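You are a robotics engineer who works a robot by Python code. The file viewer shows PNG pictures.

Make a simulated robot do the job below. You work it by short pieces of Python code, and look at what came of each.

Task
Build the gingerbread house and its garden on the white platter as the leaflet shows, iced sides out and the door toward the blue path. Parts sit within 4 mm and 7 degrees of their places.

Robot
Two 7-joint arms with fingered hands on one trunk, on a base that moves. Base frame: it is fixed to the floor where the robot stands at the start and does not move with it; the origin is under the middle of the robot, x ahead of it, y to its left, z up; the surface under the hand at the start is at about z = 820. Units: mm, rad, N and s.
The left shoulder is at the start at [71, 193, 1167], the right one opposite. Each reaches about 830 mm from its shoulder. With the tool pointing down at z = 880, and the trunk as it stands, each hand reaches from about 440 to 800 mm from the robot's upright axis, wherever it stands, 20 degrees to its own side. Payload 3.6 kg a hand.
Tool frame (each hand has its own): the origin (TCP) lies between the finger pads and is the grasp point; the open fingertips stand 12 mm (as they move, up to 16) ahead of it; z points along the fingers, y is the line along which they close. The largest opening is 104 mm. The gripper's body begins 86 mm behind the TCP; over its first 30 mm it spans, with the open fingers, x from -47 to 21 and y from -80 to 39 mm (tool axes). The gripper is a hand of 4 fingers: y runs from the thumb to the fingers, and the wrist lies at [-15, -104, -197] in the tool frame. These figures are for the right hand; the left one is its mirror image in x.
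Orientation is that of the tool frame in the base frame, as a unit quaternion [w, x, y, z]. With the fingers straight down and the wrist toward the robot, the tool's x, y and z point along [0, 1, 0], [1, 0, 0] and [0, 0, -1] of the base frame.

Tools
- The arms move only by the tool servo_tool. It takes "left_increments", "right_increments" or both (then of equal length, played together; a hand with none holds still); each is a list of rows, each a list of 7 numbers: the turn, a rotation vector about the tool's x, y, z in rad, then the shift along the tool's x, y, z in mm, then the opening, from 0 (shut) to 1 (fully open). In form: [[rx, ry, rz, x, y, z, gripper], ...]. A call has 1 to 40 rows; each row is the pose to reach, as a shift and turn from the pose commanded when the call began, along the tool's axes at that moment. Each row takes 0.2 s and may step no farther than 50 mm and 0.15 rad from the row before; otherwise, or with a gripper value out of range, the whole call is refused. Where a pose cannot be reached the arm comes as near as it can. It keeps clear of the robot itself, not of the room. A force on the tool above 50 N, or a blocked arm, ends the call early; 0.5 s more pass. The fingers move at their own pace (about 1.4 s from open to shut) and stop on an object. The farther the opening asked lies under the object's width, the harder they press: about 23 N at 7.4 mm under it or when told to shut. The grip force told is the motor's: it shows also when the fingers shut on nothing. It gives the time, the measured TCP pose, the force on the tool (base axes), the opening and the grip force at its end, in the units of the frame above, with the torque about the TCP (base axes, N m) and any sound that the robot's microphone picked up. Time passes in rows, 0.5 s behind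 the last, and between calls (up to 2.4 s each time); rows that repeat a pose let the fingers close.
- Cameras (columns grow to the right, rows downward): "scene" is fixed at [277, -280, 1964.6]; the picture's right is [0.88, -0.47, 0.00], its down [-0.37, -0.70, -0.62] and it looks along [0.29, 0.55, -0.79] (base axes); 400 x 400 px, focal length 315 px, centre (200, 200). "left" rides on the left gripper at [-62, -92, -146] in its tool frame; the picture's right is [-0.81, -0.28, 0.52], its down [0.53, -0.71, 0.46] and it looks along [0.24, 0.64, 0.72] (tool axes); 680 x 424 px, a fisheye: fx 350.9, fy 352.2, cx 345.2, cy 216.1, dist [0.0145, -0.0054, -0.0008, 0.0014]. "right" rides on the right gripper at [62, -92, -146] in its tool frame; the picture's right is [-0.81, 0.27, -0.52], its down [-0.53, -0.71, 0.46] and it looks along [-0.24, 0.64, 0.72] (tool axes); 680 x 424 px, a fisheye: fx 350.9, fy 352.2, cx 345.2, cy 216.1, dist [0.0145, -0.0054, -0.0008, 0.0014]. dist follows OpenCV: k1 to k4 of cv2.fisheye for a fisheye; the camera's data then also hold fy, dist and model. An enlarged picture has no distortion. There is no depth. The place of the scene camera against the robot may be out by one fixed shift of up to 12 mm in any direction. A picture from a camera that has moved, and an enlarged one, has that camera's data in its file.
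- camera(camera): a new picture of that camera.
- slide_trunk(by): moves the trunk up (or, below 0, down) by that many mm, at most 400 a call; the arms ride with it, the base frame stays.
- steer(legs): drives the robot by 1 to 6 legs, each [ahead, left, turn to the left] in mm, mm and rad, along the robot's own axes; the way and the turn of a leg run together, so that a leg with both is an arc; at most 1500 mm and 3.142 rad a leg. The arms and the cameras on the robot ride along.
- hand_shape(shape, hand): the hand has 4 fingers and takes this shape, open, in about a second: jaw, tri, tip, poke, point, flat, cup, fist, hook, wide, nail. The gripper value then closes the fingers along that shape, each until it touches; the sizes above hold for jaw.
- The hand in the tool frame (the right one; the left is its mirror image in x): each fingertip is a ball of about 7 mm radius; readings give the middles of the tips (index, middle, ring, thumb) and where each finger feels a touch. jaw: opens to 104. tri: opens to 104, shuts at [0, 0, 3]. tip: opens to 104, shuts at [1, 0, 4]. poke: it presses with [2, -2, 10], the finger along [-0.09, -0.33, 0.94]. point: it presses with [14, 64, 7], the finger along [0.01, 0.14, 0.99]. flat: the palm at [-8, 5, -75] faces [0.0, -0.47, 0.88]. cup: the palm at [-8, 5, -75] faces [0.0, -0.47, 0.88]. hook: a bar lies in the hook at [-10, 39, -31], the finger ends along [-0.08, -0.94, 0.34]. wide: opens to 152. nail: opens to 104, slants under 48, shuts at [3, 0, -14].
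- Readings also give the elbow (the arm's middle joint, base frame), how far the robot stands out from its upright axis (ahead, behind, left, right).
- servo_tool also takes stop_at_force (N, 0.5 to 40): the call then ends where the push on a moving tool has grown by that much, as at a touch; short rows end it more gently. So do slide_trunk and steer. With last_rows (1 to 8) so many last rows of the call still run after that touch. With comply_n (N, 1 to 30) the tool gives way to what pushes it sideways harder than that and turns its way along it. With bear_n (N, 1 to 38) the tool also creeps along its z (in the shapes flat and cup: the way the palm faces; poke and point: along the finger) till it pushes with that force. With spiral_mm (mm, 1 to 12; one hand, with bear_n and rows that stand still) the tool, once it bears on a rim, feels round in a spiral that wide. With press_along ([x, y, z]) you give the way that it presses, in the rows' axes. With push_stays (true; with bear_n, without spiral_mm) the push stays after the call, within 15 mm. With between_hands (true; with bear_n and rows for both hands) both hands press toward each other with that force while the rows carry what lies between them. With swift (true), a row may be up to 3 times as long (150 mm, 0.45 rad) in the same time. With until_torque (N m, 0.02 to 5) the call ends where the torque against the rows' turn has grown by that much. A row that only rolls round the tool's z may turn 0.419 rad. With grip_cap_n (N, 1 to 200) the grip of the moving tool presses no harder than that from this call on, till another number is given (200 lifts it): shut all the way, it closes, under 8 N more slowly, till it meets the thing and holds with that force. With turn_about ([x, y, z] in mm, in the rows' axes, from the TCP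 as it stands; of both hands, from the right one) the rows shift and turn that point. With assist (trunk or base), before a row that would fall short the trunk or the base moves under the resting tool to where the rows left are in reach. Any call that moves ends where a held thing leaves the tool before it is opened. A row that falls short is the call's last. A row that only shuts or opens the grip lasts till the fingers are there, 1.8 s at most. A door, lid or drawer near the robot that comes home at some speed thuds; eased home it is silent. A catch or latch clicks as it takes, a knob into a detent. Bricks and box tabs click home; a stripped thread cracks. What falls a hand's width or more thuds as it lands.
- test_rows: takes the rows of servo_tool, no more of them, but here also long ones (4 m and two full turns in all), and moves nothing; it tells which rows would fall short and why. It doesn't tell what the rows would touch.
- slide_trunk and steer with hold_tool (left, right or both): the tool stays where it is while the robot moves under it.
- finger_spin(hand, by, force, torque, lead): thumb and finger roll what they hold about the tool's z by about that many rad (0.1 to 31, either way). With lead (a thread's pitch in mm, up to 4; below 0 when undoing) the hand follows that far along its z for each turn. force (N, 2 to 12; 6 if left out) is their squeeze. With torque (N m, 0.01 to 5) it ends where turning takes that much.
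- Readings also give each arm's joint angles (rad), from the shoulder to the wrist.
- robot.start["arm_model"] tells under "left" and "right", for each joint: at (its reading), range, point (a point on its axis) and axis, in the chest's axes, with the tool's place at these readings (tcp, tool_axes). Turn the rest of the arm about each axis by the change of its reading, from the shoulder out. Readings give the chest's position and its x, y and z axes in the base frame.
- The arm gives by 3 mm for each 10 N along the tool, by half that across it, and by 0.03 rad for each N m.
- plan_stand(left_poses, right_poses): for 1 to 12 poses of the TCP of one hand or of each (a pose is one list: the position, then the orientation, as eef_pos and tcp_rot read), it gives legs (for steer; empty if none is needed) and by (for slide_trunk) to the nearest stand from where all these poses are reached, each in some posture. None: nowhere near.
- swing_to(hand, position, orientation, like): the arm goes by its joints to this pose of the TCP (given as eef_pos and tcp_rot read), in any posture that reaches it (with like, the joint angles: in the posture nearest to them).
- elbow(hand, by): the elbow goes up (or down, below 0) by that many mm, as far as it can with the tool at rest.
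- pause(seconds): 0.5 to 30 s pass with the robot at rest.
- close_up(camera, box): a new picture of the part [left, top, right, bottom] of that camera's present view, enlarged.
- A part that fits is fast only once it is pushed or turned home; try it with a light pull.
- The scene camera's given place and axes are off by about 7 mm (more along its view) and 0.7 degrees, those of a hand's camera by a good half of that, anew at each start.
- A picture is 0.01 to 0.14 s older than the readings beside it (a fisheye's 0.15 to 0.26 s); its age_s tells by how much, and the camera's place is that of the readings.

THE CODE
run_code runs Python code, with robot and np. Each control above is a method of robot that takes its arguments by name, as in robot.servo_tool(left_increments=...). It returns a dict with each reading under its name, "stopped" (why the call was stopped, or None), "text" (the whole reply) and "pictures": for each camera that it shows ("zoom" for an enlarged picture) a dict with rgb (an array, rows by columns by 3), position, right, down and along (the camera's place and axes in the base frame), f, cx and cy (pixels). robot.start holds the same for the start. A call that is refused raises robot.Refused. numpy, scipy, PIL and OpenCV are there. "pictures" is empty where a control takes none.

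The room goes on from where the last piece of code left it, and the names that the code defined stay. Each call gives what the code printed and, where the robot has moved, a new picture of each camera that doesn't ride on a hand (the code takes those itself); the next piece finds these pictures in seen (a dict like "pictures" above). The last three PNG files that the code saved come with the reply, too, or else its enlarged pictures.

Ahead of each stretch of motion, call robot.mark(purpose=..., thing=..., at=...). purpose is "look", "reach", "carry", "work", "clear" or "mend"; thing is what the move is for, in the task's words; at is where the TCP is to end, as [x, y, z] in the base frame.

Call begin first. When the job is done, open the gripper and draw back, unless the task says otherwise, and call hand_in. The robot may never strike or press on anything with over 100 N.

Request:
begin()

```text
The code runs in /workdir/runs/start0.
clock: 0.0
left_eef_pos: [438.8, 382.1, 1108.2]
left_tcp_rot: [-0.001, 0.707, 0.707, 0.0]
left_contact_force: [0.2, -1.1, -0.2]
left_ft_torque: [-0.03, 0.03, 0.0]
left_gripper_width: 103.5
left_grip_force: 0.0
left_shape: jaw
left_fingertips: [[-5.8, 58.2, 2.8], [10.8, 59.6, 4.4], [28.6, 60.5, -0.1], [0.1, -58.6, 2.7]]
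left_joint angles: [1.056, 1.377, 0.056, 2.053, 1.386, -1.634, 0.461]
left_elbow: [125.3, 500.1, 1130.7]
right_eef_pos: [412.5, -80.8, 1061.6]
right_tcp_rot: [0.0, 0.707, 0.707, 0.0]
right_contact_force: [-0.2, -0.2, 0.9]
right_ft_torque: [0.0, -0.01, 0.02]
right_gripper_width: 103.8
right_grip_force: 0.0
right_shape: jaw
right_fingertips: [[5.8, 57.9, 2.9], [-11.0, 59.1, 4.0], [-27.3, 58.7, 0.0], [-0.1, -58.8, 2.7]]
right_joint angles: [1.969, 0.667, -1.086, 2.402, -1.988, 1.957, -1.63]
right_elbow: [333.1, -363.7, 1154.7]
trunk travel left (down, up): [-400.0, 136.0]
robot x, y, heading: [0.5, 3.3, -0.001]
stands out: [515.0, 260.0, 569.0, 438.0]
chest position: [54.2, -0.9, 1175.9]
chest axes: [[0.8808, 0.0, -0.4734], [0.0, 1.0, 0.0], [0.4734, 0.0, 0.8808]]
at 0 s; pictures: scene
```

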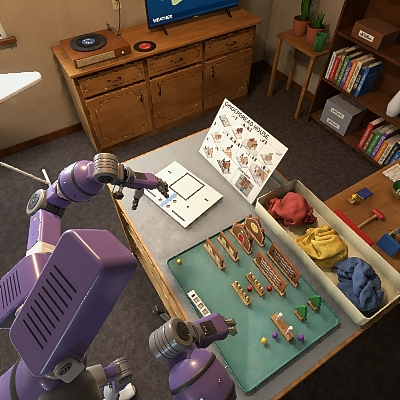

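```python
from PIL import Image
import cv2
def save(p,name,scale=1):
    im=Image.fromarray(np.asarray(p['rgb']).astype(np.uint8))
    if scale!=1: im=im.resize((int(im.width*scale),int(im.height*scale)),Image.LANCZOS)
    im.save(name)
r=robot.close_up(camera='scene',box=[195,95,295,205])
print(r.keys()); print(r['text'])
z=r['pictures']['zoom']; print({k:(v if k!='rgb' else v.shape) for k,v in z.items()})
save(z,'leaf.png')
r=robot.close_up(camera='scene',box=[135,150,235,235]); save(r['pictures']['zoom'],'plat.png')
r=robot.close_up(camera='scene',box=[160,205,350,395]); save(r['pictures']['zoom'],'tray.png')
print(robot.start['pictures'].keys(), robot.start.keys())
```

```text
dict_keys(['stopped', 'text', '3.64 times; it has an f, cx and cy of its own', 'pictures'])
3.64 times; it has an f, cx and cy of its own
{'position': array([ 277. , -280. , 1964.6]), 'right': array([ 0.8836, -0.4683,  0.    ]), 'down': array([-0.3684, -0.6951, -0.6174]), 'along': array([ 0.2891,  0.5455, -0.7867]), 'f': 1145.7, 'cx': 36.4, 'cy': 381.8, 'age_s': 0.124, 'rgb': (400, 400, 3)}
dict_keys(['scene', 'right', 'left']) dict_keys(['stopped', 'text', 'clock', 'left_eef_pos', 'left_tcp_rot', 'left_contact_force', 'left_ft_torque', 'left_gripper_width', 'left_grip_force', 'left_shape', 'left_fingertips', 'left_joint angles', 'left_elbow', 'right_eef_pos', 'right_tcp_rot', 'right_contact_force', 'right_ft_torque', 'right_gripper_width', 'right_grip_force', 'right_shape', 'right_fingertips', 'right_joint angles', 'right_elbow', 'trunk travel left (down, up)', 'robot x, y, heading', 'stands out', 'chest position', 'chest axes', 'pictures', 'arm_model'])
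at 0 s; pictures: leaf.png, plat.png, tray.png
```

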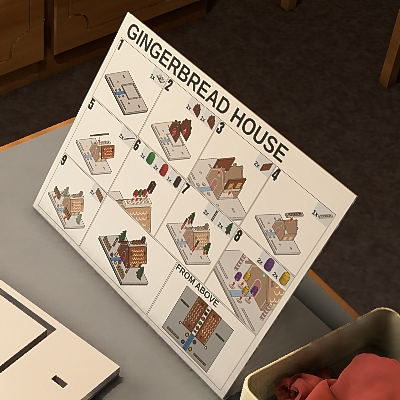

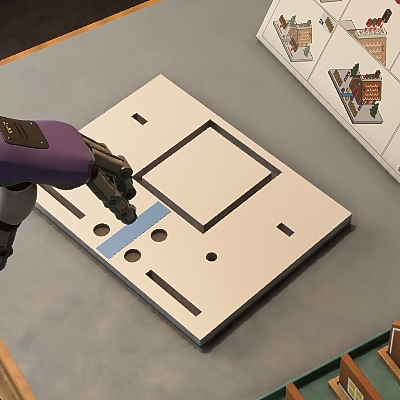

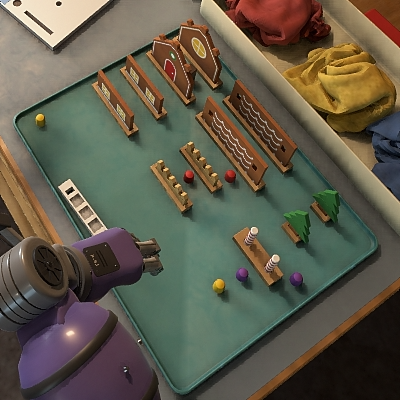

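```python
def zoom(cam,box):
    r=robot.close_up(camera=cam,box=list(map(float,box)))
    return r['pictures']['zoom']
def mosaic(cam,box,scale=6,step=60):
    # tiles of the fixed camera
    l,t,rr,b=box
    W=int((rr-l)*scale);H=int((b-t)*scale)
    out=np.zeros((H,W,3),np.float32);cnt=np.zeros((H,W,1),np.float32)
    ys=np.arange(t,b,step-4); xs=np.arange(l,rr,step-4)
    for y in ys:
        for x in xs:
            z=zoom(cam,[x,y,x+step,y+step])
            s=z['f']/315.0
            # out pixel (U,V): u = l+U/scale ; zoom px = (u-200)*s+cx
            U,V=np.meshgrid(np.arange(W),np.arange(H))
            mx=((l+(U+0.5)/scale-200)*s+z['cx']-0.5).astype(np.float32)
            my=((t+(V+0.5)/scale-200)*s+z['cy']-0.5).astype(np.float32)
            im=cv2.remap(z['rgb'].astype(np.float32),mx,my,cv2.INTER_CUBIC)
            m=((mx>=1)&(mx<=z['rgb'].shape[1]-2)&(my>=1)&(my<=z['rgb'].shape[0]-2)).astype(np.float32)[...,None]
            out+=im*m;cnt+=m
    return np.clip(out/np.maximum(cnt,1),0,255).astype(np.uint8)
M=mosaic('scene',[195,95,295,207],scale=10,step=60)
Image.fromarray(M).save('leafM.png')
for c in ['left','right']:
    p=robot.camera(camera=c)['pictures'][c]; save(p,c+'.png',1.5)
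    print({k:(v if k!='rgb' else v.shape) for k,v in p.items()})
```

```text
{'position': array([ 347.9,  320. , 1254.6]), 'right': array([-0.2772, -0.8096, -0.5174]), 'down': array([-0.7124,  0.5345, -0.4548]), 'along': array([ 0.6448,  0.2424, -0.7249]), 'f': 350.9, 'cx': 345.2, 'cy': 216.1, 'fy': 352.2, 'dist': array([ 0.0145, -0.0054, -0.0008,  0.0014]), 'model': 'fisheye', 'age_s': 0.24, 'rgb': (424, 680, 3)}
{'position': array([ 319.3,  -18.8, 1207.7]), 'right': array([ 0.274 , -0.8108,  0.5172]), 'down': array([-0.7142, -0.5317, -0.4552]), 'along': array([ 0.6441, -0.2446, -0.7247]), 'f': 350.9, 'cx': 345.2, 'cy': 216.1, 'fy': 352.2, 'dist': array([ 0.0145, -0.0054, -0.0008,  0.0014]), 'model': 'fisheye', 'age_s': 0.192, 'rgb': (424, 680, 3)}
at 0 s; pictures: leafM.png, left.png, right.png
```

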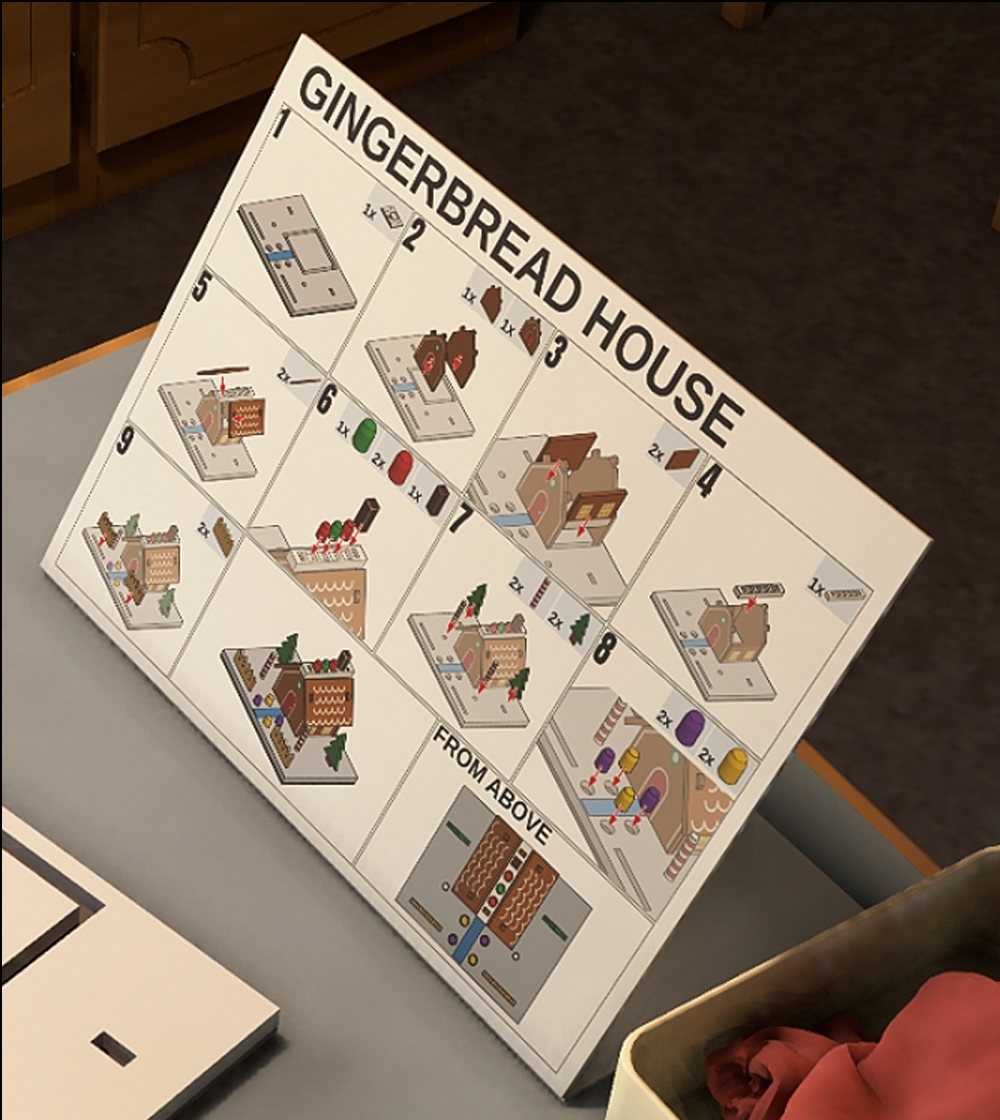

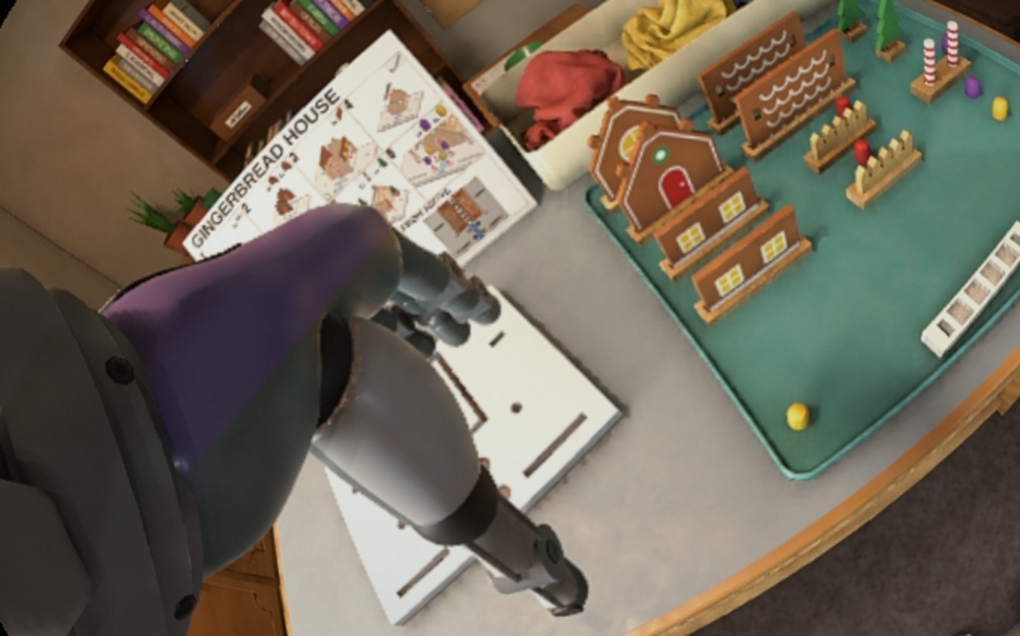

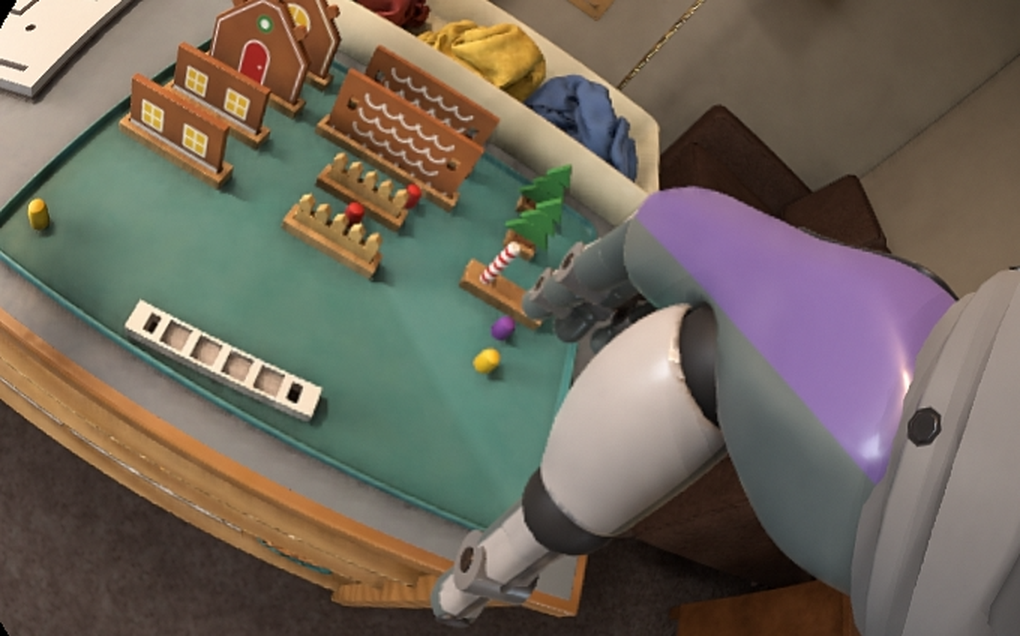

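```python
src=np.float32([[303,33],[935,540],[563,1102],[41,568]])
W,H=1500,1100
dst=np.float32([[0,0],[W,0],[W,H],[0,H]])
Hm=cv2.getPerspectiveTransform(src,dst)
R=cv2.warpPerspective(M,Hm,(W,H),flags=cv2.INTER_CUBIC)
Image.fromarray(R).save('leafR.png')
z=zoom('left',[200,30,340,170]); save(z,'l1.png',1.5); print({k:(v if k!='rgb' else v.shape) for k,v in z.items()})
z=zoom('left',[260,110,360,180]); save(z,'l2.png',1.5); print({k:(v if k!='rgb' else v.shape) for k,v in z.items()})
```

```text
{'position': array([ 347.9,  320. , 1254.6]), 'right': array([-0.2772, -0.8096, -0.5174]), 'down': array([-0.7124,  0.5345, -0.4548]), 'along': array([ 0.6448,  0.2424, -0.7249]), 'f': 1391.2, 'cx': 688.2, 'cy': 863.2, 'age_s': 0.24, 'rgb': (680, 680, 3)}
{'position': array([ 347.9,  320. , 1254.6]), 'right': array([-0.2772, -0.8096, -0.5174]), 'down': array([-0.7124,  0.5345, -0.4548]), 'along': array([ 0.6448,  0.2424, -0.7249]), 'f': 2278.5, 'cx': 581.1, 'cy': 817.3, 'age_s': 0.24, 'rgb': (680, 680, 3)}
at 0 s; pictures: leafR.png, l1.png, l2.png
```

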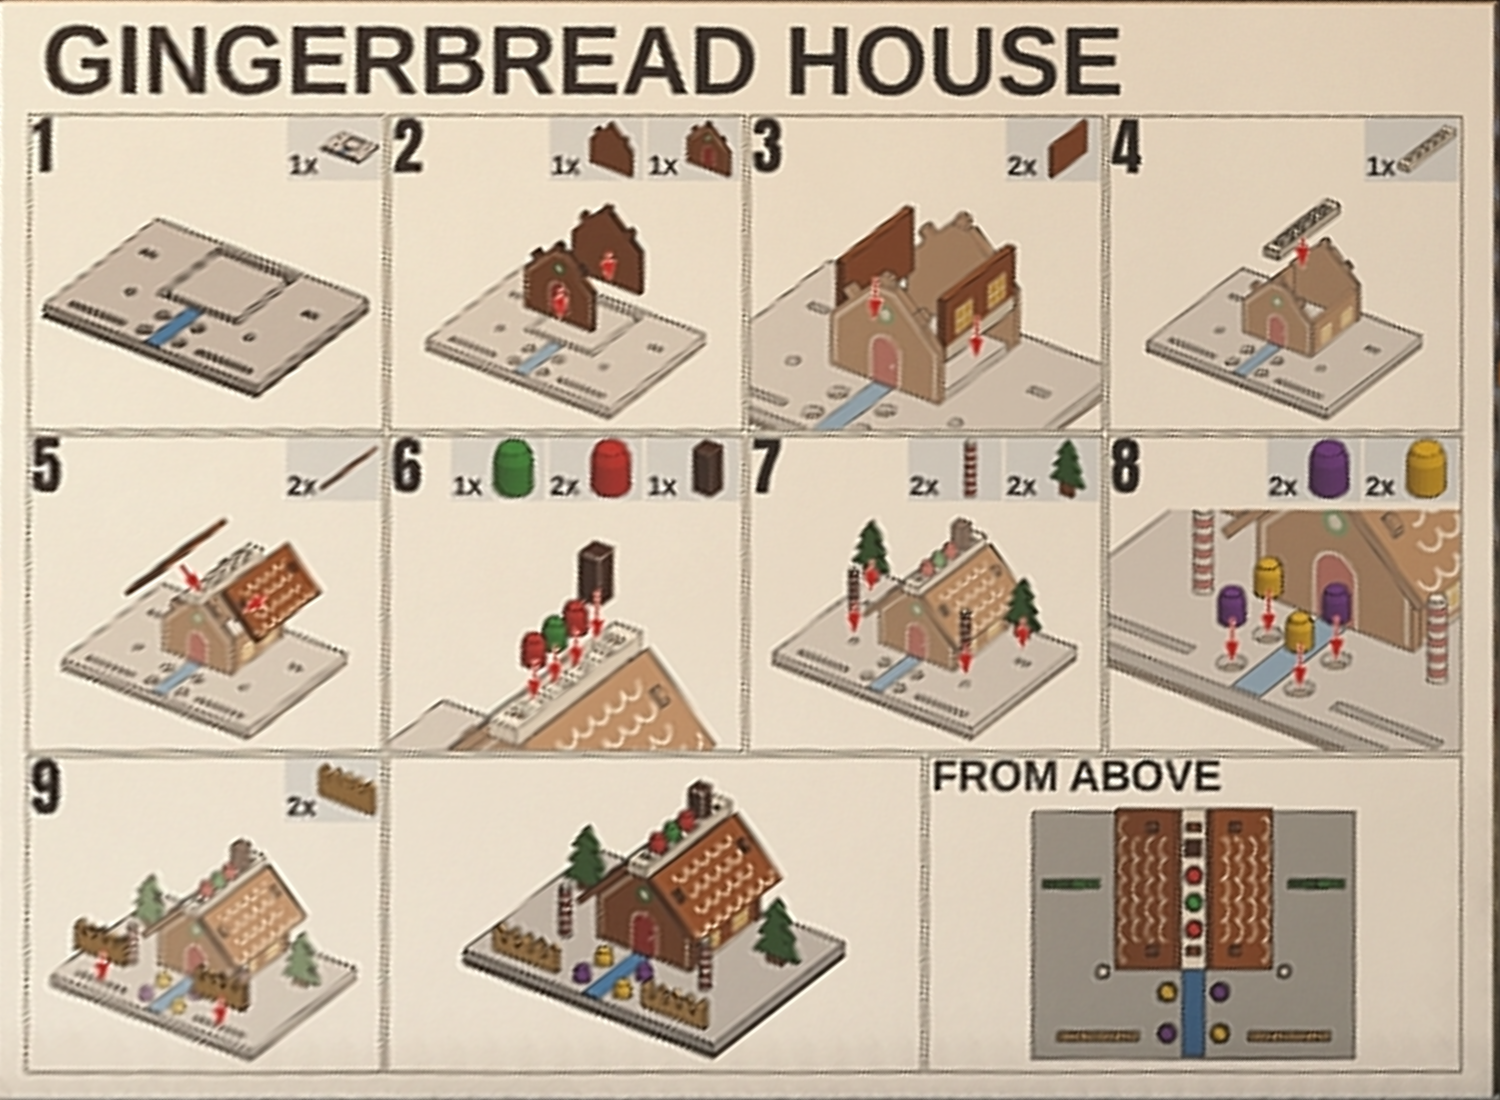

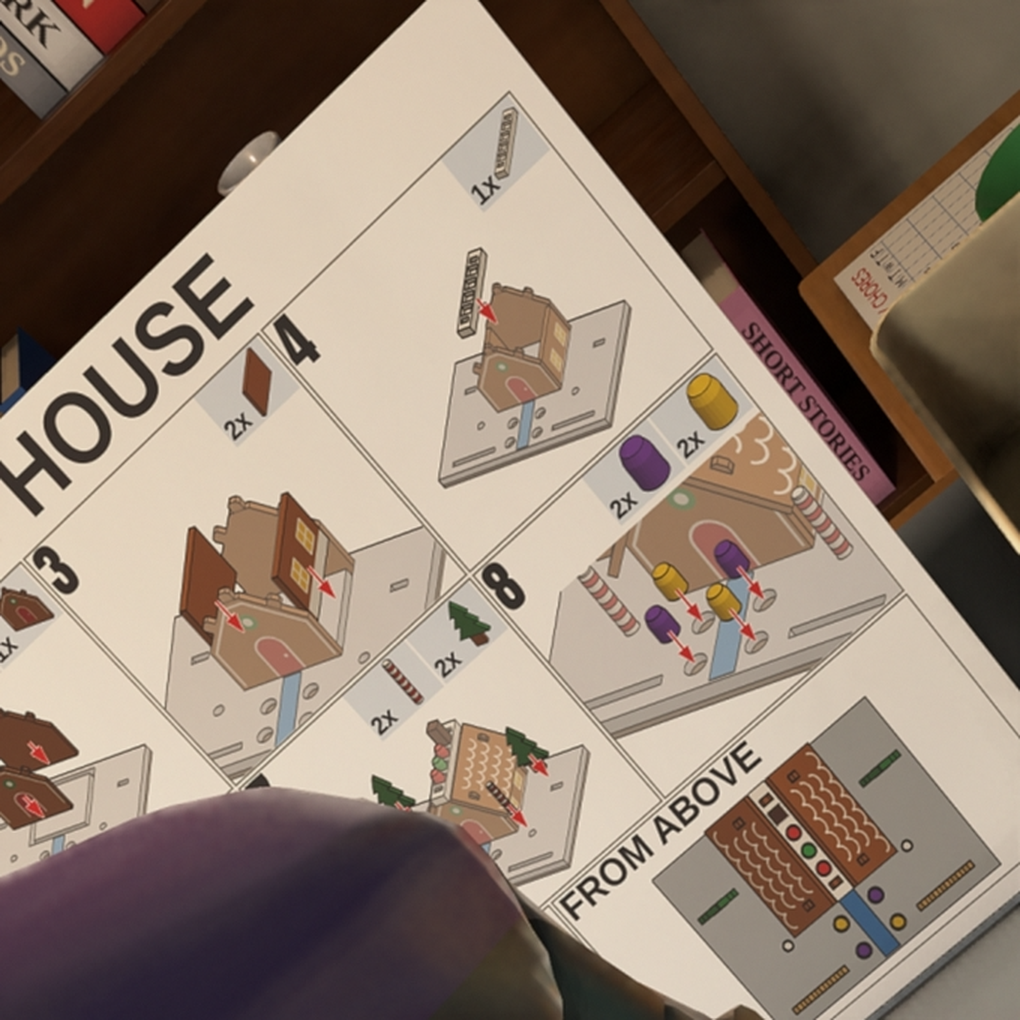

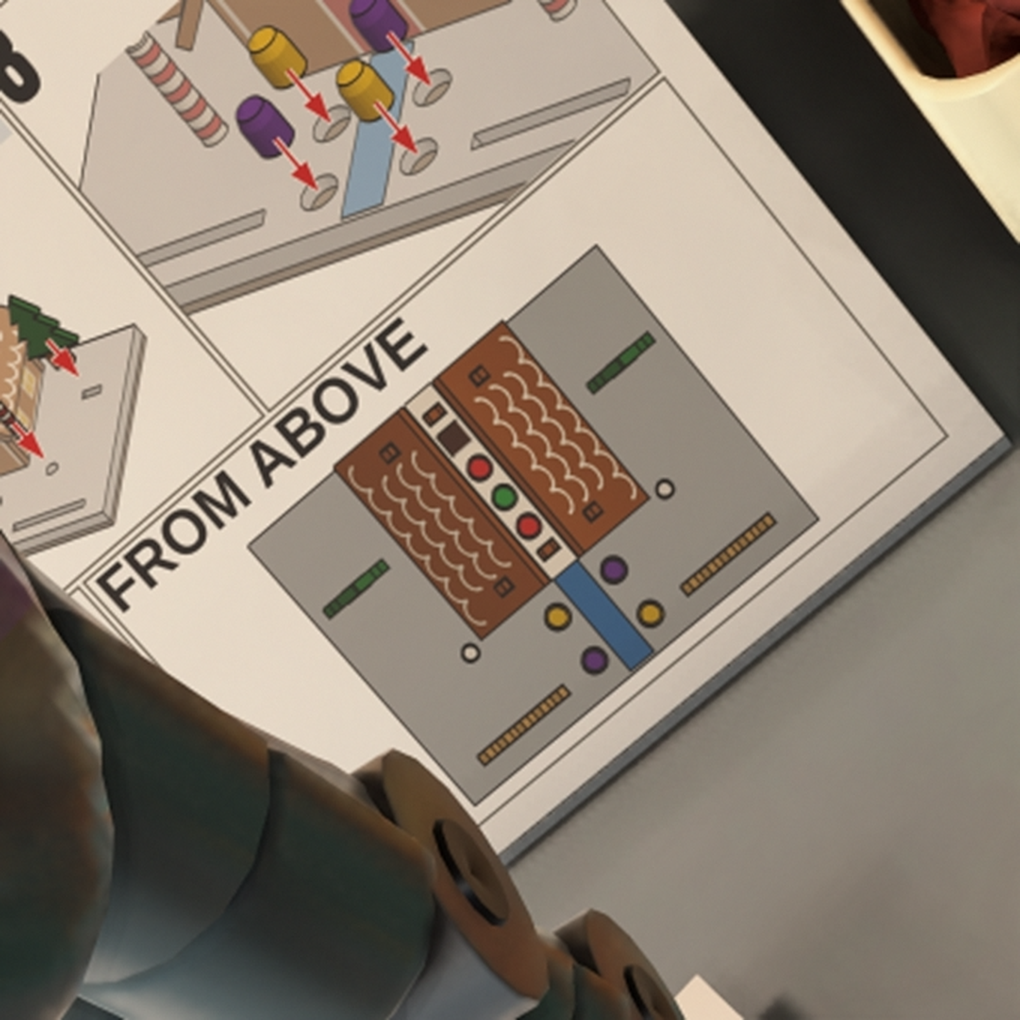

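```python
MT=mosaic('scene',[160,205,345,395],scale=7,step=62)
Image.fromarray(MT).save('trayM.png')
z=zoom('right',[120,0,260,140]); save(z,'r1.png',1.5)
z=zoom('right',[240,40,400,200]); save(z,'r2.png',1.5)
```

```text
Traceback (most recent call last):
  File "code4", line 2, in <module>
    MT=mosaic('scene',[160,205,345,395],scale=7,step=62)
  File "code2", line 13, in mosaic
    z=zoom(cam,[x,y,x+step,y+step])
  File "code2", line 3, in zoom
    r=robot.close_up(camera=cam,box=list(map(float,box)))
Refused: 441.0 is not a number from 0 to 400
at 0 s; pictures: 022_zoom.png, 023_zoom.png, 024_zoom.png
```

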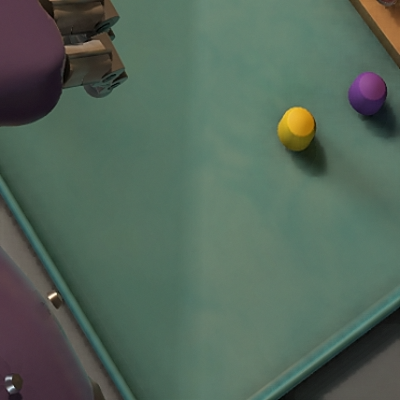

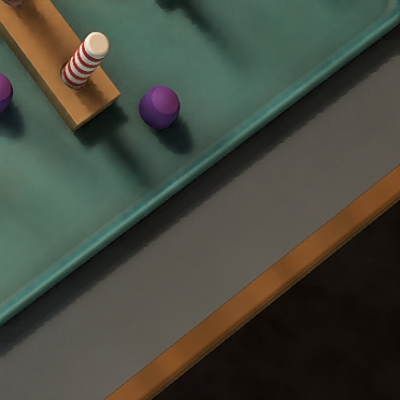

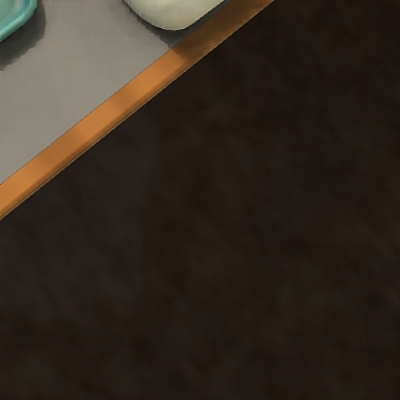

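```python
def mosaic(cam,box,scale=6,step=64):
    l,t,rr,b=box
    W=int((rr-l)*scale);H=int((b-t)*scale)
    out=np.zeros((H,W,3),np.float32);cnt=np.zeros((H,W,1),np.float32)
    def starts(a,b):
        n=max(1,int(np.ceil((b-a-step)/(step-4)))+1)
        return np.clip(np.linspace(a,max(a,b-step),n),0,400-step)
    U,V=np.meshgrid(np.arange(W),np.arange(H))
    for y in starts(t,b):
        for x in starts(l,rr):
            z=zoom(cam,[x,y,x+step,y+step])
            s=z['f']/315.0
            mx=((l+(U+0.5)/scale-200)*s+z['cx']-0.5).astype(np.float32)
            my=((t+(V+0.5)/scale-200)*s+z['cy']-0.5).astype(np.float32)
            im=cv2.remap(z['rgb'].astype(np.float32),mx,my,cv2.INTER_CUBIC)
            m=((mx>=1)&(mx<=z['rgb'].shape[1]-2)&(my>=1)&(my<=z['rgb'].shape[0]-2)).astype(np.float32)[...,None]
            out+=im*m;cnt+=m
    return np.clip(out/np.maximum(cnt,1),0,255).astype(np.uint8)
MT=mosaic('scene',[160,205,345,395],scale=7)
Image.fromarray(MT).save('trayM.png')
z=zoom('right',[120,0,260,140]); save(z,'r1.png',1.5)
z=zoom('right',[240,40,400,200]); save(z,'r2.png',1.5)
```

```text
at 0 s; pictures: trayM.png, r1.png, r2.png
```

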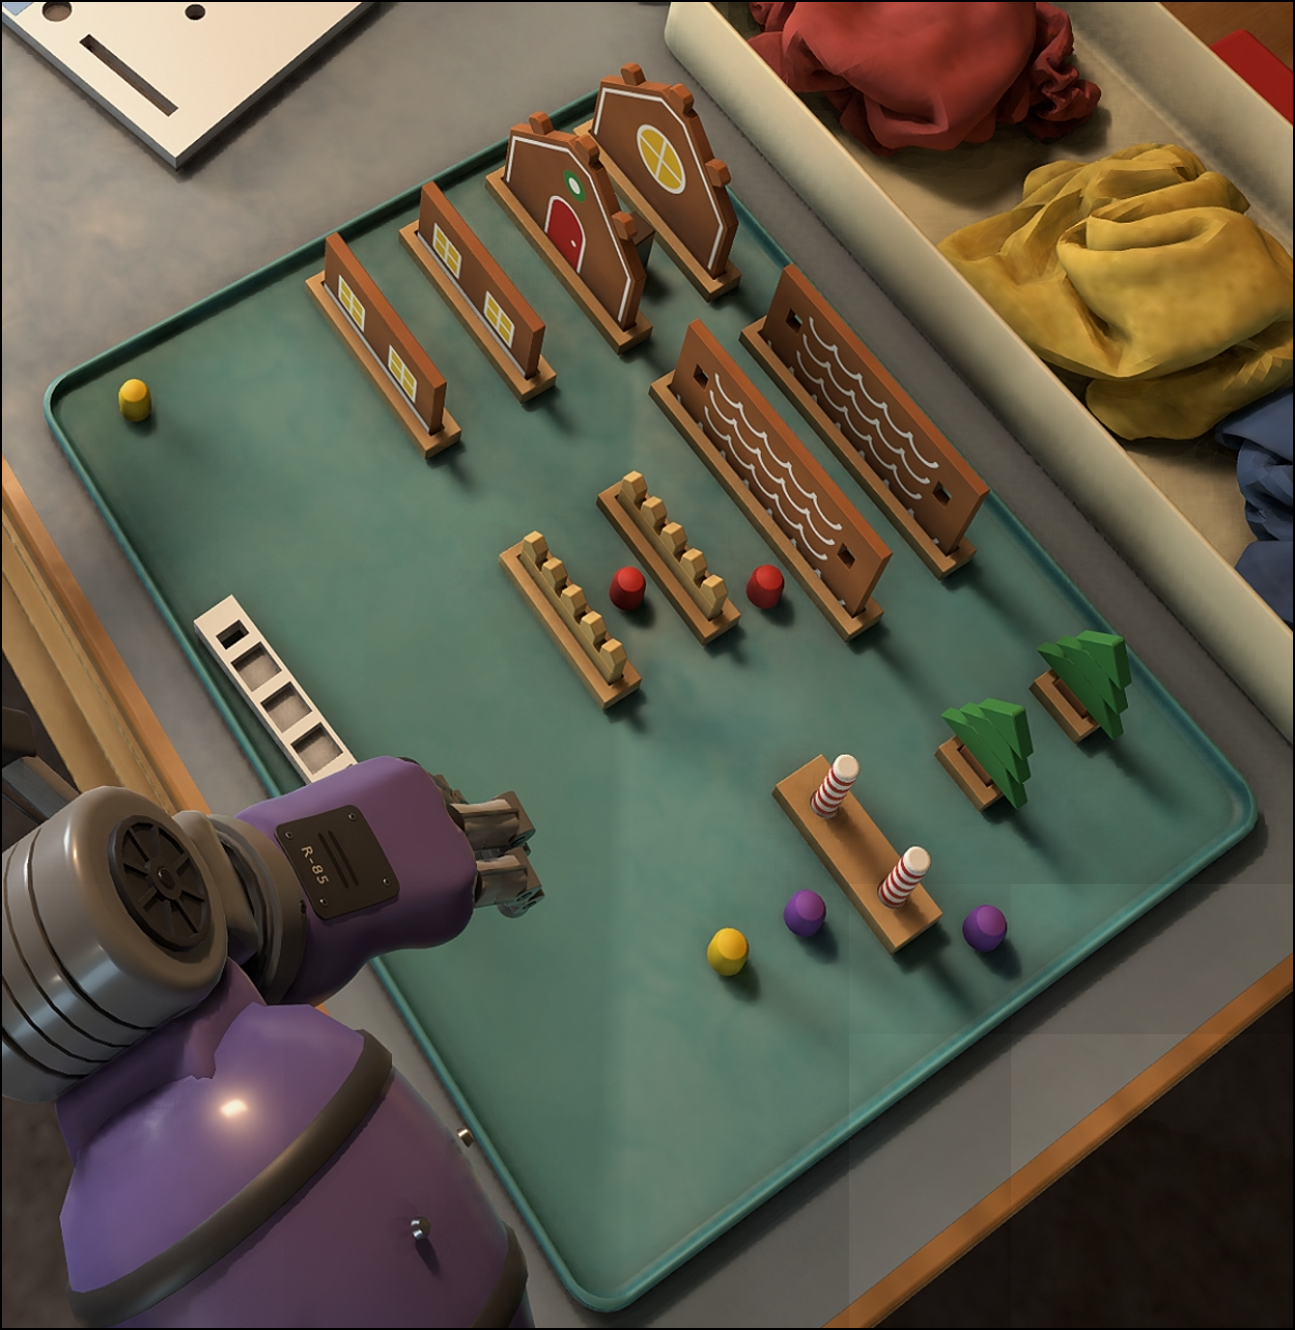

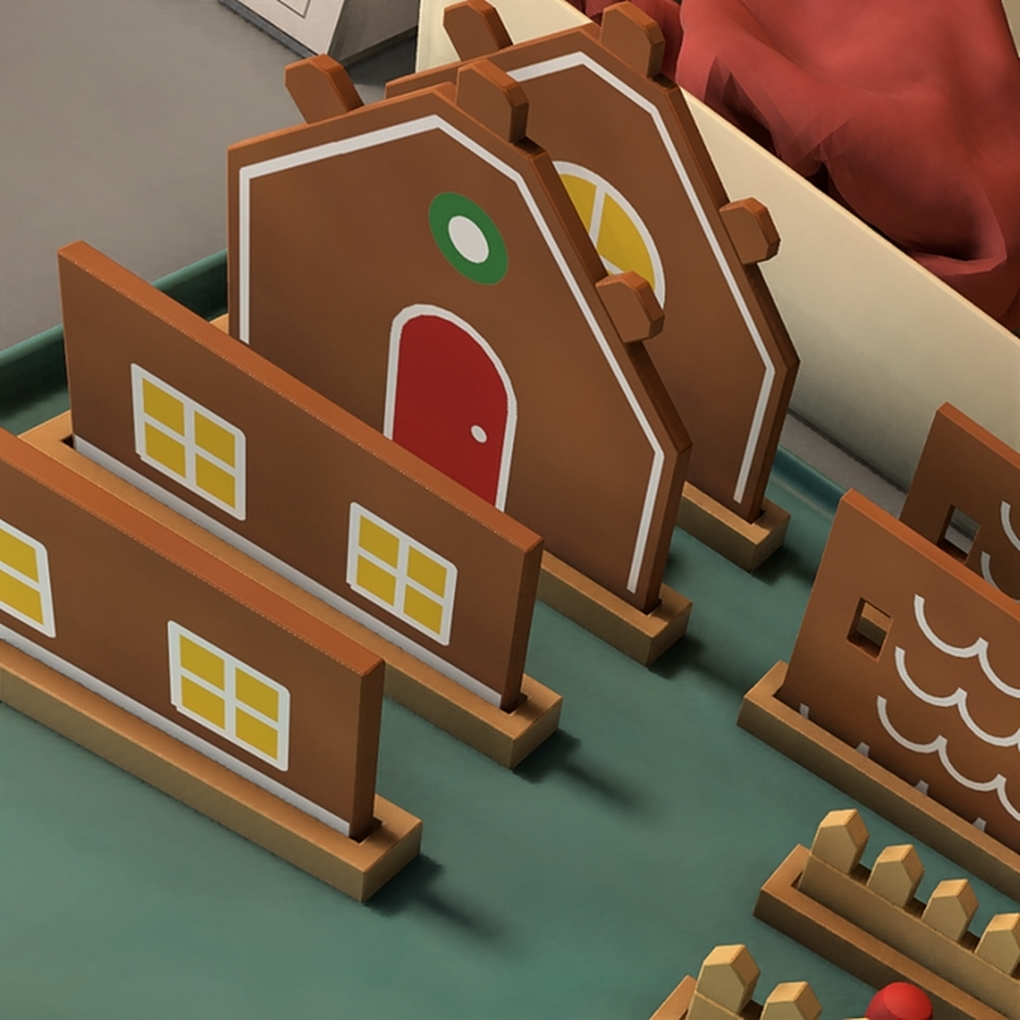

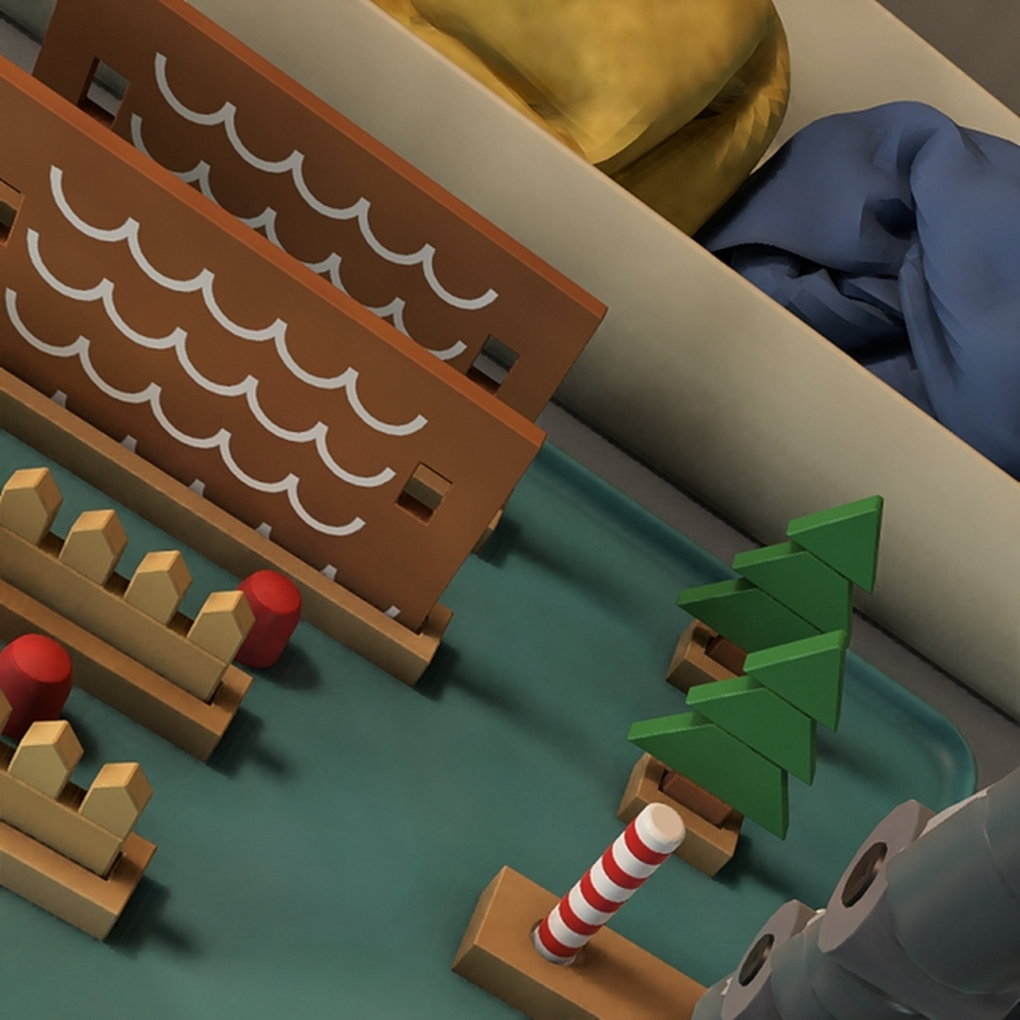

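```python
z=zoom('left',[385,40,535,190]); save(z,'l1.png',1.6)
z=zoom('left',[460,0,640,140]); save(z,'l2.png',1.6)
MP=mosaic('scene',[138,155,230,235],scale=12)
Image.fromarray(MP).save('platM.png')
```

```text
at 0 s; pictures: l1.png, l2.png, platM.png
```

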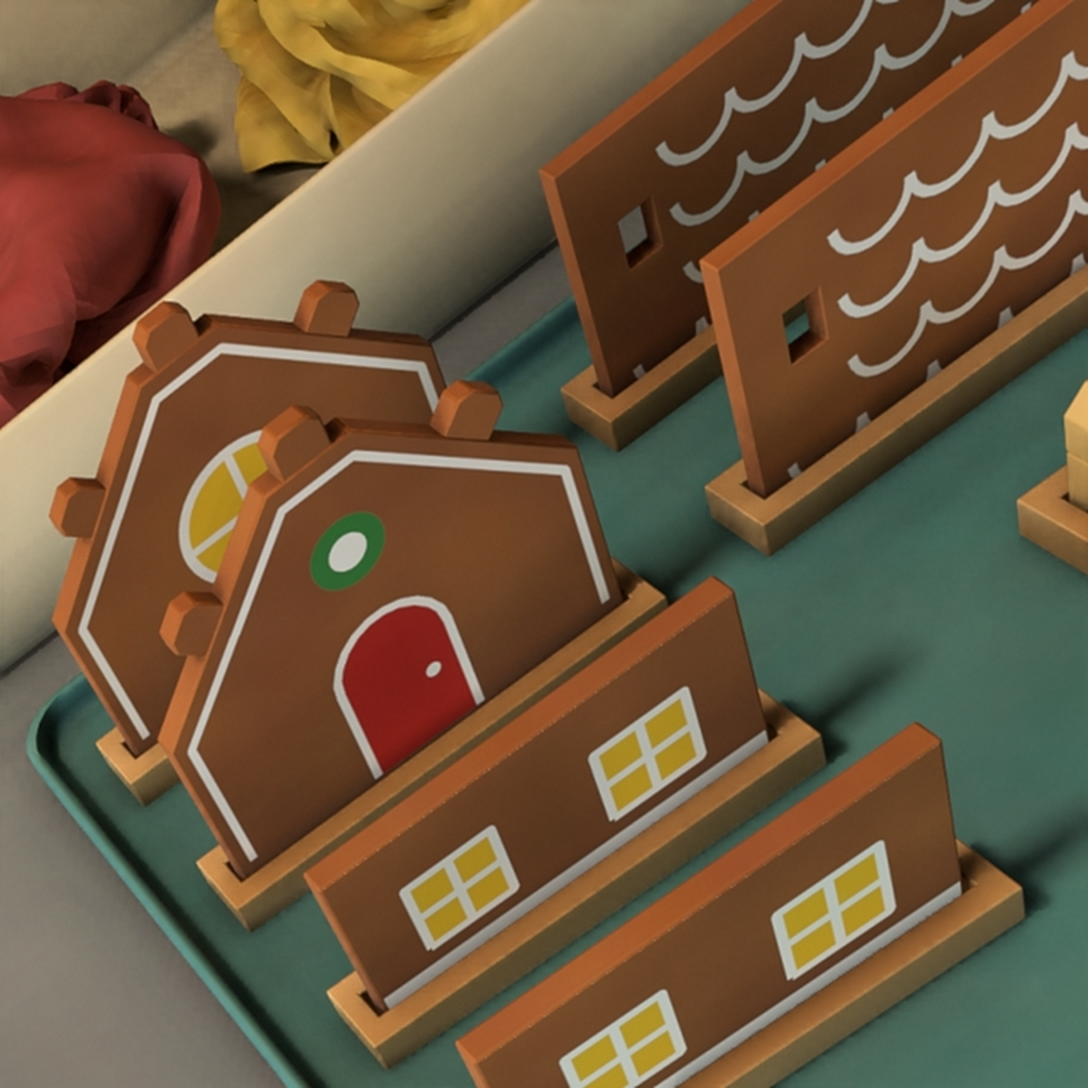

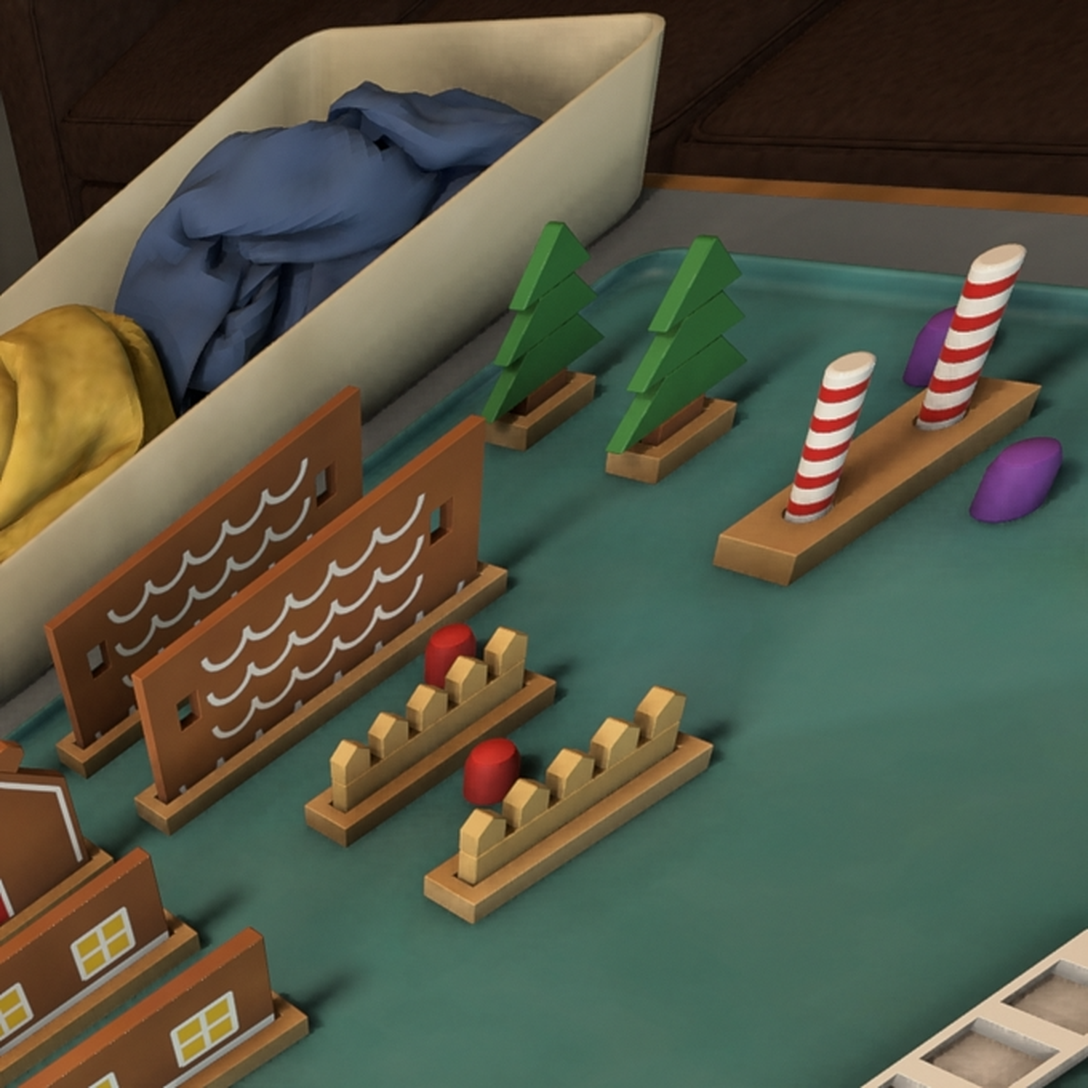

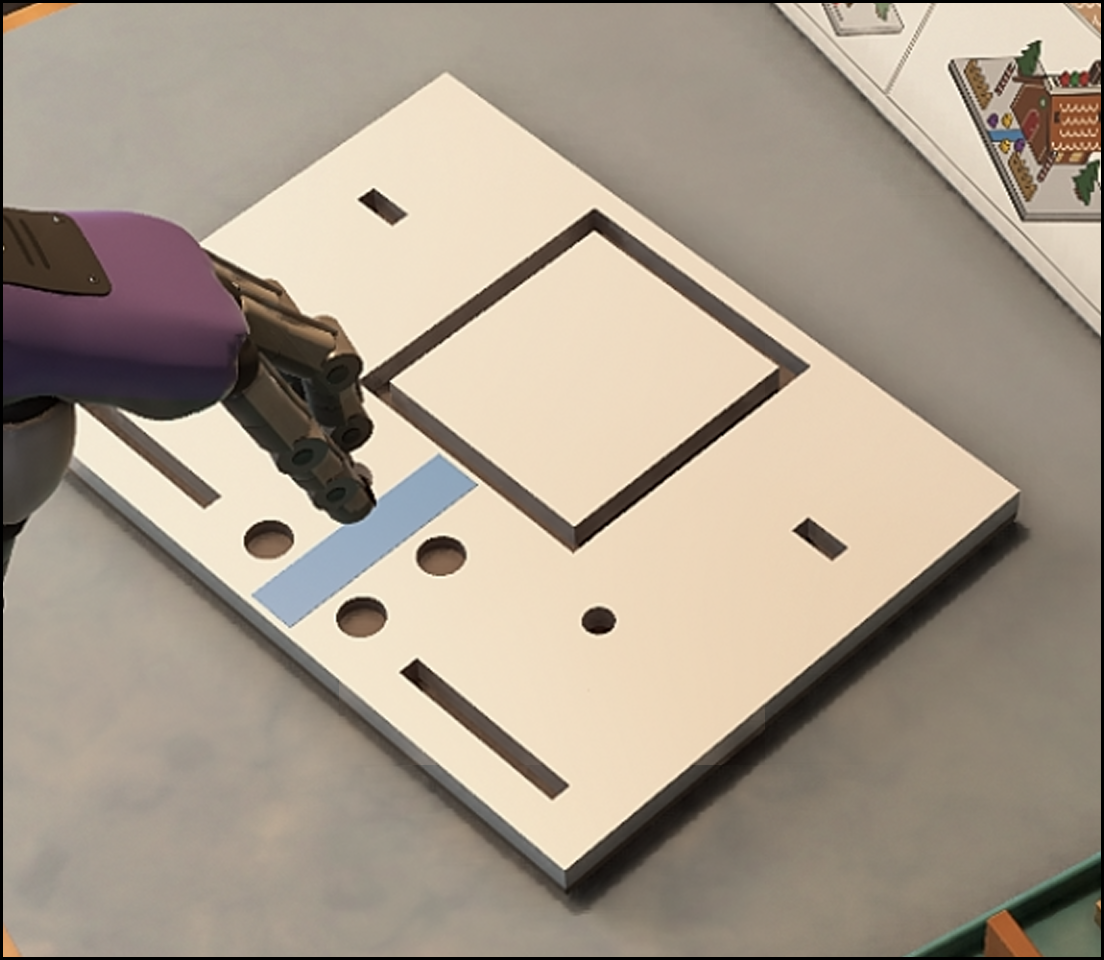

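```python
from scipy.spatial.transform import Rotation as Rot
from scipy.optimize import least_squares
np.set_printoptions(precision=2,suppress=True,linewidth=160)
def camR(p): 
    R=np.stack([p['right'],p['down'],p['along']],1); u,s,vt=np.linalg.svd(R); return u@vt
def ray(p,u,v):
    if p.get('model')=='fisheye':
        K=np.array([[p['f'],0,p['cx']],[0,p['fy'],p['cy']],[0,0,1]])
        xy=cv2.fisheye.undistortPoints(np.array([[[u,v]]],float),K,np.array(p['dist'],float))[0,0]
    else: xy=[(u-p['cx'])/p['f'],(v-p['cy'])/p['f']]
    d=camR(p)@np.array([xy[0],xy[1],1.0]); return np.array(p['position'],float),d/np.linalg.norm(d)
def hit(p,u,v,z):
    o,d=ray(p,u,v); return o+d*(z-o[2])/d[2]
def proj(p,X):
    X=np.atleast_2d(np.array(X,float)); c=(X-p['position'])@camR(p)
    if p.get('model')=='fisheye':
        r=np.hypot(c[:,0],c[:,1]); th=np.arctan2(r,c[:,2]); k=p['dist']
        td=th*(1+k[0]*th**2+k[1]*th**4+k[2]*th**6+k[3]*th**8); s=td/np.maximum(r,1e-9)
        return np.stack([p['cx']+p['f']*s*c[:,0],p['cy']+p['fy']*s*c[:,1]],1)
    return np.stack([p['cx']+p['f']*c[:,0]/c[:,2],p['cy']+p['f']*c[:,1]/c[:,2]],1)
def tri(rays):
    A=np.zeros((3,3));b=np.zeros(3)
    for o,d in rays:
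        P=np.eye(3)-np.outer(d,d);A+=P;b+=P@o
    X=np.linalg.solve(A,b)
    return X,[round(float(np.linalg.norm((np.eye(3)-np.outer(d,d))@(X-o))),1) for o,d in rays]
SC=robot.start['pictures']['scene']
print({k:v for k,v in SC.items() if k!='rgb'})
def sp(U,V): return (138+U/12,155+V/12)
def st(U,V): return (160+U/7,205+V/7)
for n,(U,V) in dict(c_fl=(446,72),c_fr=(1019,493),c_nr=(566,871),g_fl=(595,209),g_fr=(809,366),g_nr=(575,551),g_nl=(361,384)).items():
    print(n,hit(SC,*sp(U,V),836))
for n,(U,V) in dict(y1=(135,410),y2=(728,960),p1=(805,920),p2=(985,935),r1=(628,597),r2=(765,595),ridge=(213,610),wall1R=(440,445),wall1L=(320,285),gabB_R=(720,290),gabB_L=(590,135),roof2R=(955,565),roof2L=(755,330),tree2=(1065,710)).items():
    print(n,hit(SC,*st(U,V),830))
print(robot.start['arm_model'])
```

```text
{'position': array([ 277. , -280. , 1964.6]), 'right': array([ 0.88, -0.47,  0.  ]), 'down': array([-0.37, -0.7 , -0.62]), 'along': array([ 0.29,  0.55, -0.79]), 'f': 315.1, 'cx': 200.0, 'cy': 200.0, 'age_s': 0.124}
c_fl [698.18 782.13 836.  ]
c_fr [795.58 473.48 836.  ]
c_nr [565.97 400.2  836.  ]
g_fl [718.4  682.48 836.  ]
g_fr [755.14 567.54 836.  ]
g_nr [632.75 527.88 836.  ]
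g_nl [595.48 641.62 836.  ]
y1 [472.11 262.94 830.  ]
y2 [ 599.09 -134.26  830.  ]
p1 [ 642.91 -136.74  830.  ]
p2 [ 716.09 -183.35  830.  ]
r1 [657.27  40.81 830.  ]
r2 [722.55   7.47 830.  ]
ridge [458.28 138.15 830.  ]
wall1R [613.34 163.8  830.  ]
wall1L [602.89 284.76 830.  ]
gabB_R [808.44 172.04 830.  ]
gabB_L [800.46 299.51 830.  ]
roof2R [822.88 -26.71 830.  ]
roof2L [811.11 140.77 830.  ]
tree2 [ 823.25 -115.76  830.  ]
{'left': {'at': [1.05523, 1.37741, 0.05568, 2.05181, 1.38649, -1.63345, 0.46112], 'range': [[-1.15192, 2.96706], [-0.40143, 2.56563], [-2.56563, 2.56563], [0.03491, 2.51327], [-2.86234, 2.86234], [-2.00713, 2.00713], [-3.00197, 3.00197]], 'point': [[20.0, 124.6, 0.0], [20.0, 192.6, 0.0], [35.6, 284.5, -8.9], [85.1, 499.1, -3.4], [124.7, 483.7, 83.4], [186.7, 396.6, 247.5], [236.7, 396.6, 224.5]], 'axis': [[0.0, -1.0, 0.0], [0.493, 0.0, 0.87], [-0.1672, -0.9814, 0.0947], [0.8799, -0.1919, -0.4347], [-0.317, 0.4445, -0.8378], [-0.1868, -0.8953, -0.4044], [-0.9082, 0.0004, 0.4186]], 'slides': [False, False, False, False, False, False, False], 'tcp': [372.1, 381.5, 123.2], 'tool_axes': [[0.0006, 1.0, 0.0003], [0.8809, -0.0006, 0.4733], [0.4733, 0.0, -0.8809]]}, 'right': {'at': [1.96891, 0.66654, -1.08559, 2.40227, -1.98863, 1.95617, -1.63049], 'range': [[-1.15192, 2.96706], [-0.40143, 2.56563], [-2.56563, 2.56563], [0.03491, 2.51327], [-2.86234, 2.86234], [-2.00713, 2.00713], [-3.00197, 3.00197]], 'point': [[20.0, -124.6, 0.0], [20.0, -192.6, 0.0], [87.8, -250.5, 28.5], [255.5, -365.2, 113.8], [247.4, -277.1, 152.7], [185.2, -95.9, 193.3], [235.2, -96.0, 170.3]], 'axis': [[0.0, -1.0, 0.0], [0.3877, 0.0, -0.9218], [0.7245, -0.6183, 0.3047], [-0.6087, -0.3665, 0.7036], [-0.3175, 0.9253, 0.2073], [-0.4176, 0.0599, -0.9066], [0.9083, -0.0009, -0.4184]],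 'slides': [False, False, False, False, False, False, False], 'tcp': [370.7, -81.1, 69.0], 'tool_axes': [[0.0009, 1.0, -0.0001], [0.8808, -0.0007, 0.4736], [0.4736, -0.0005, -0.8808]]}}
at 0 s; pictures: none, as the robot has not moved
```

```python
import time, os
print(os.cpu_count())
z=zoom('scene',[100,130,300,330]); SC=dict(SC); 
for k in ['position','right','down','along']: SC[k]=z[k]
print(z['f'],z['cx'],z['cy'])
A=mosaic('scene',[60,100,400,400],scale=4,step=100); Image.fromarray(A).save('all.png')
print([m for m in dir(robot) if not m.startswith('_')])
r=robot.camera(camera='left'); print(r['text']); print(r.keys())
```

```text
2
630.1 200.0 140.0
['Refused', 'start']
taken
dict_keys(['stopped', 'text', 'taken', 'pictures'])
at 0 s; pictures: all.png
```

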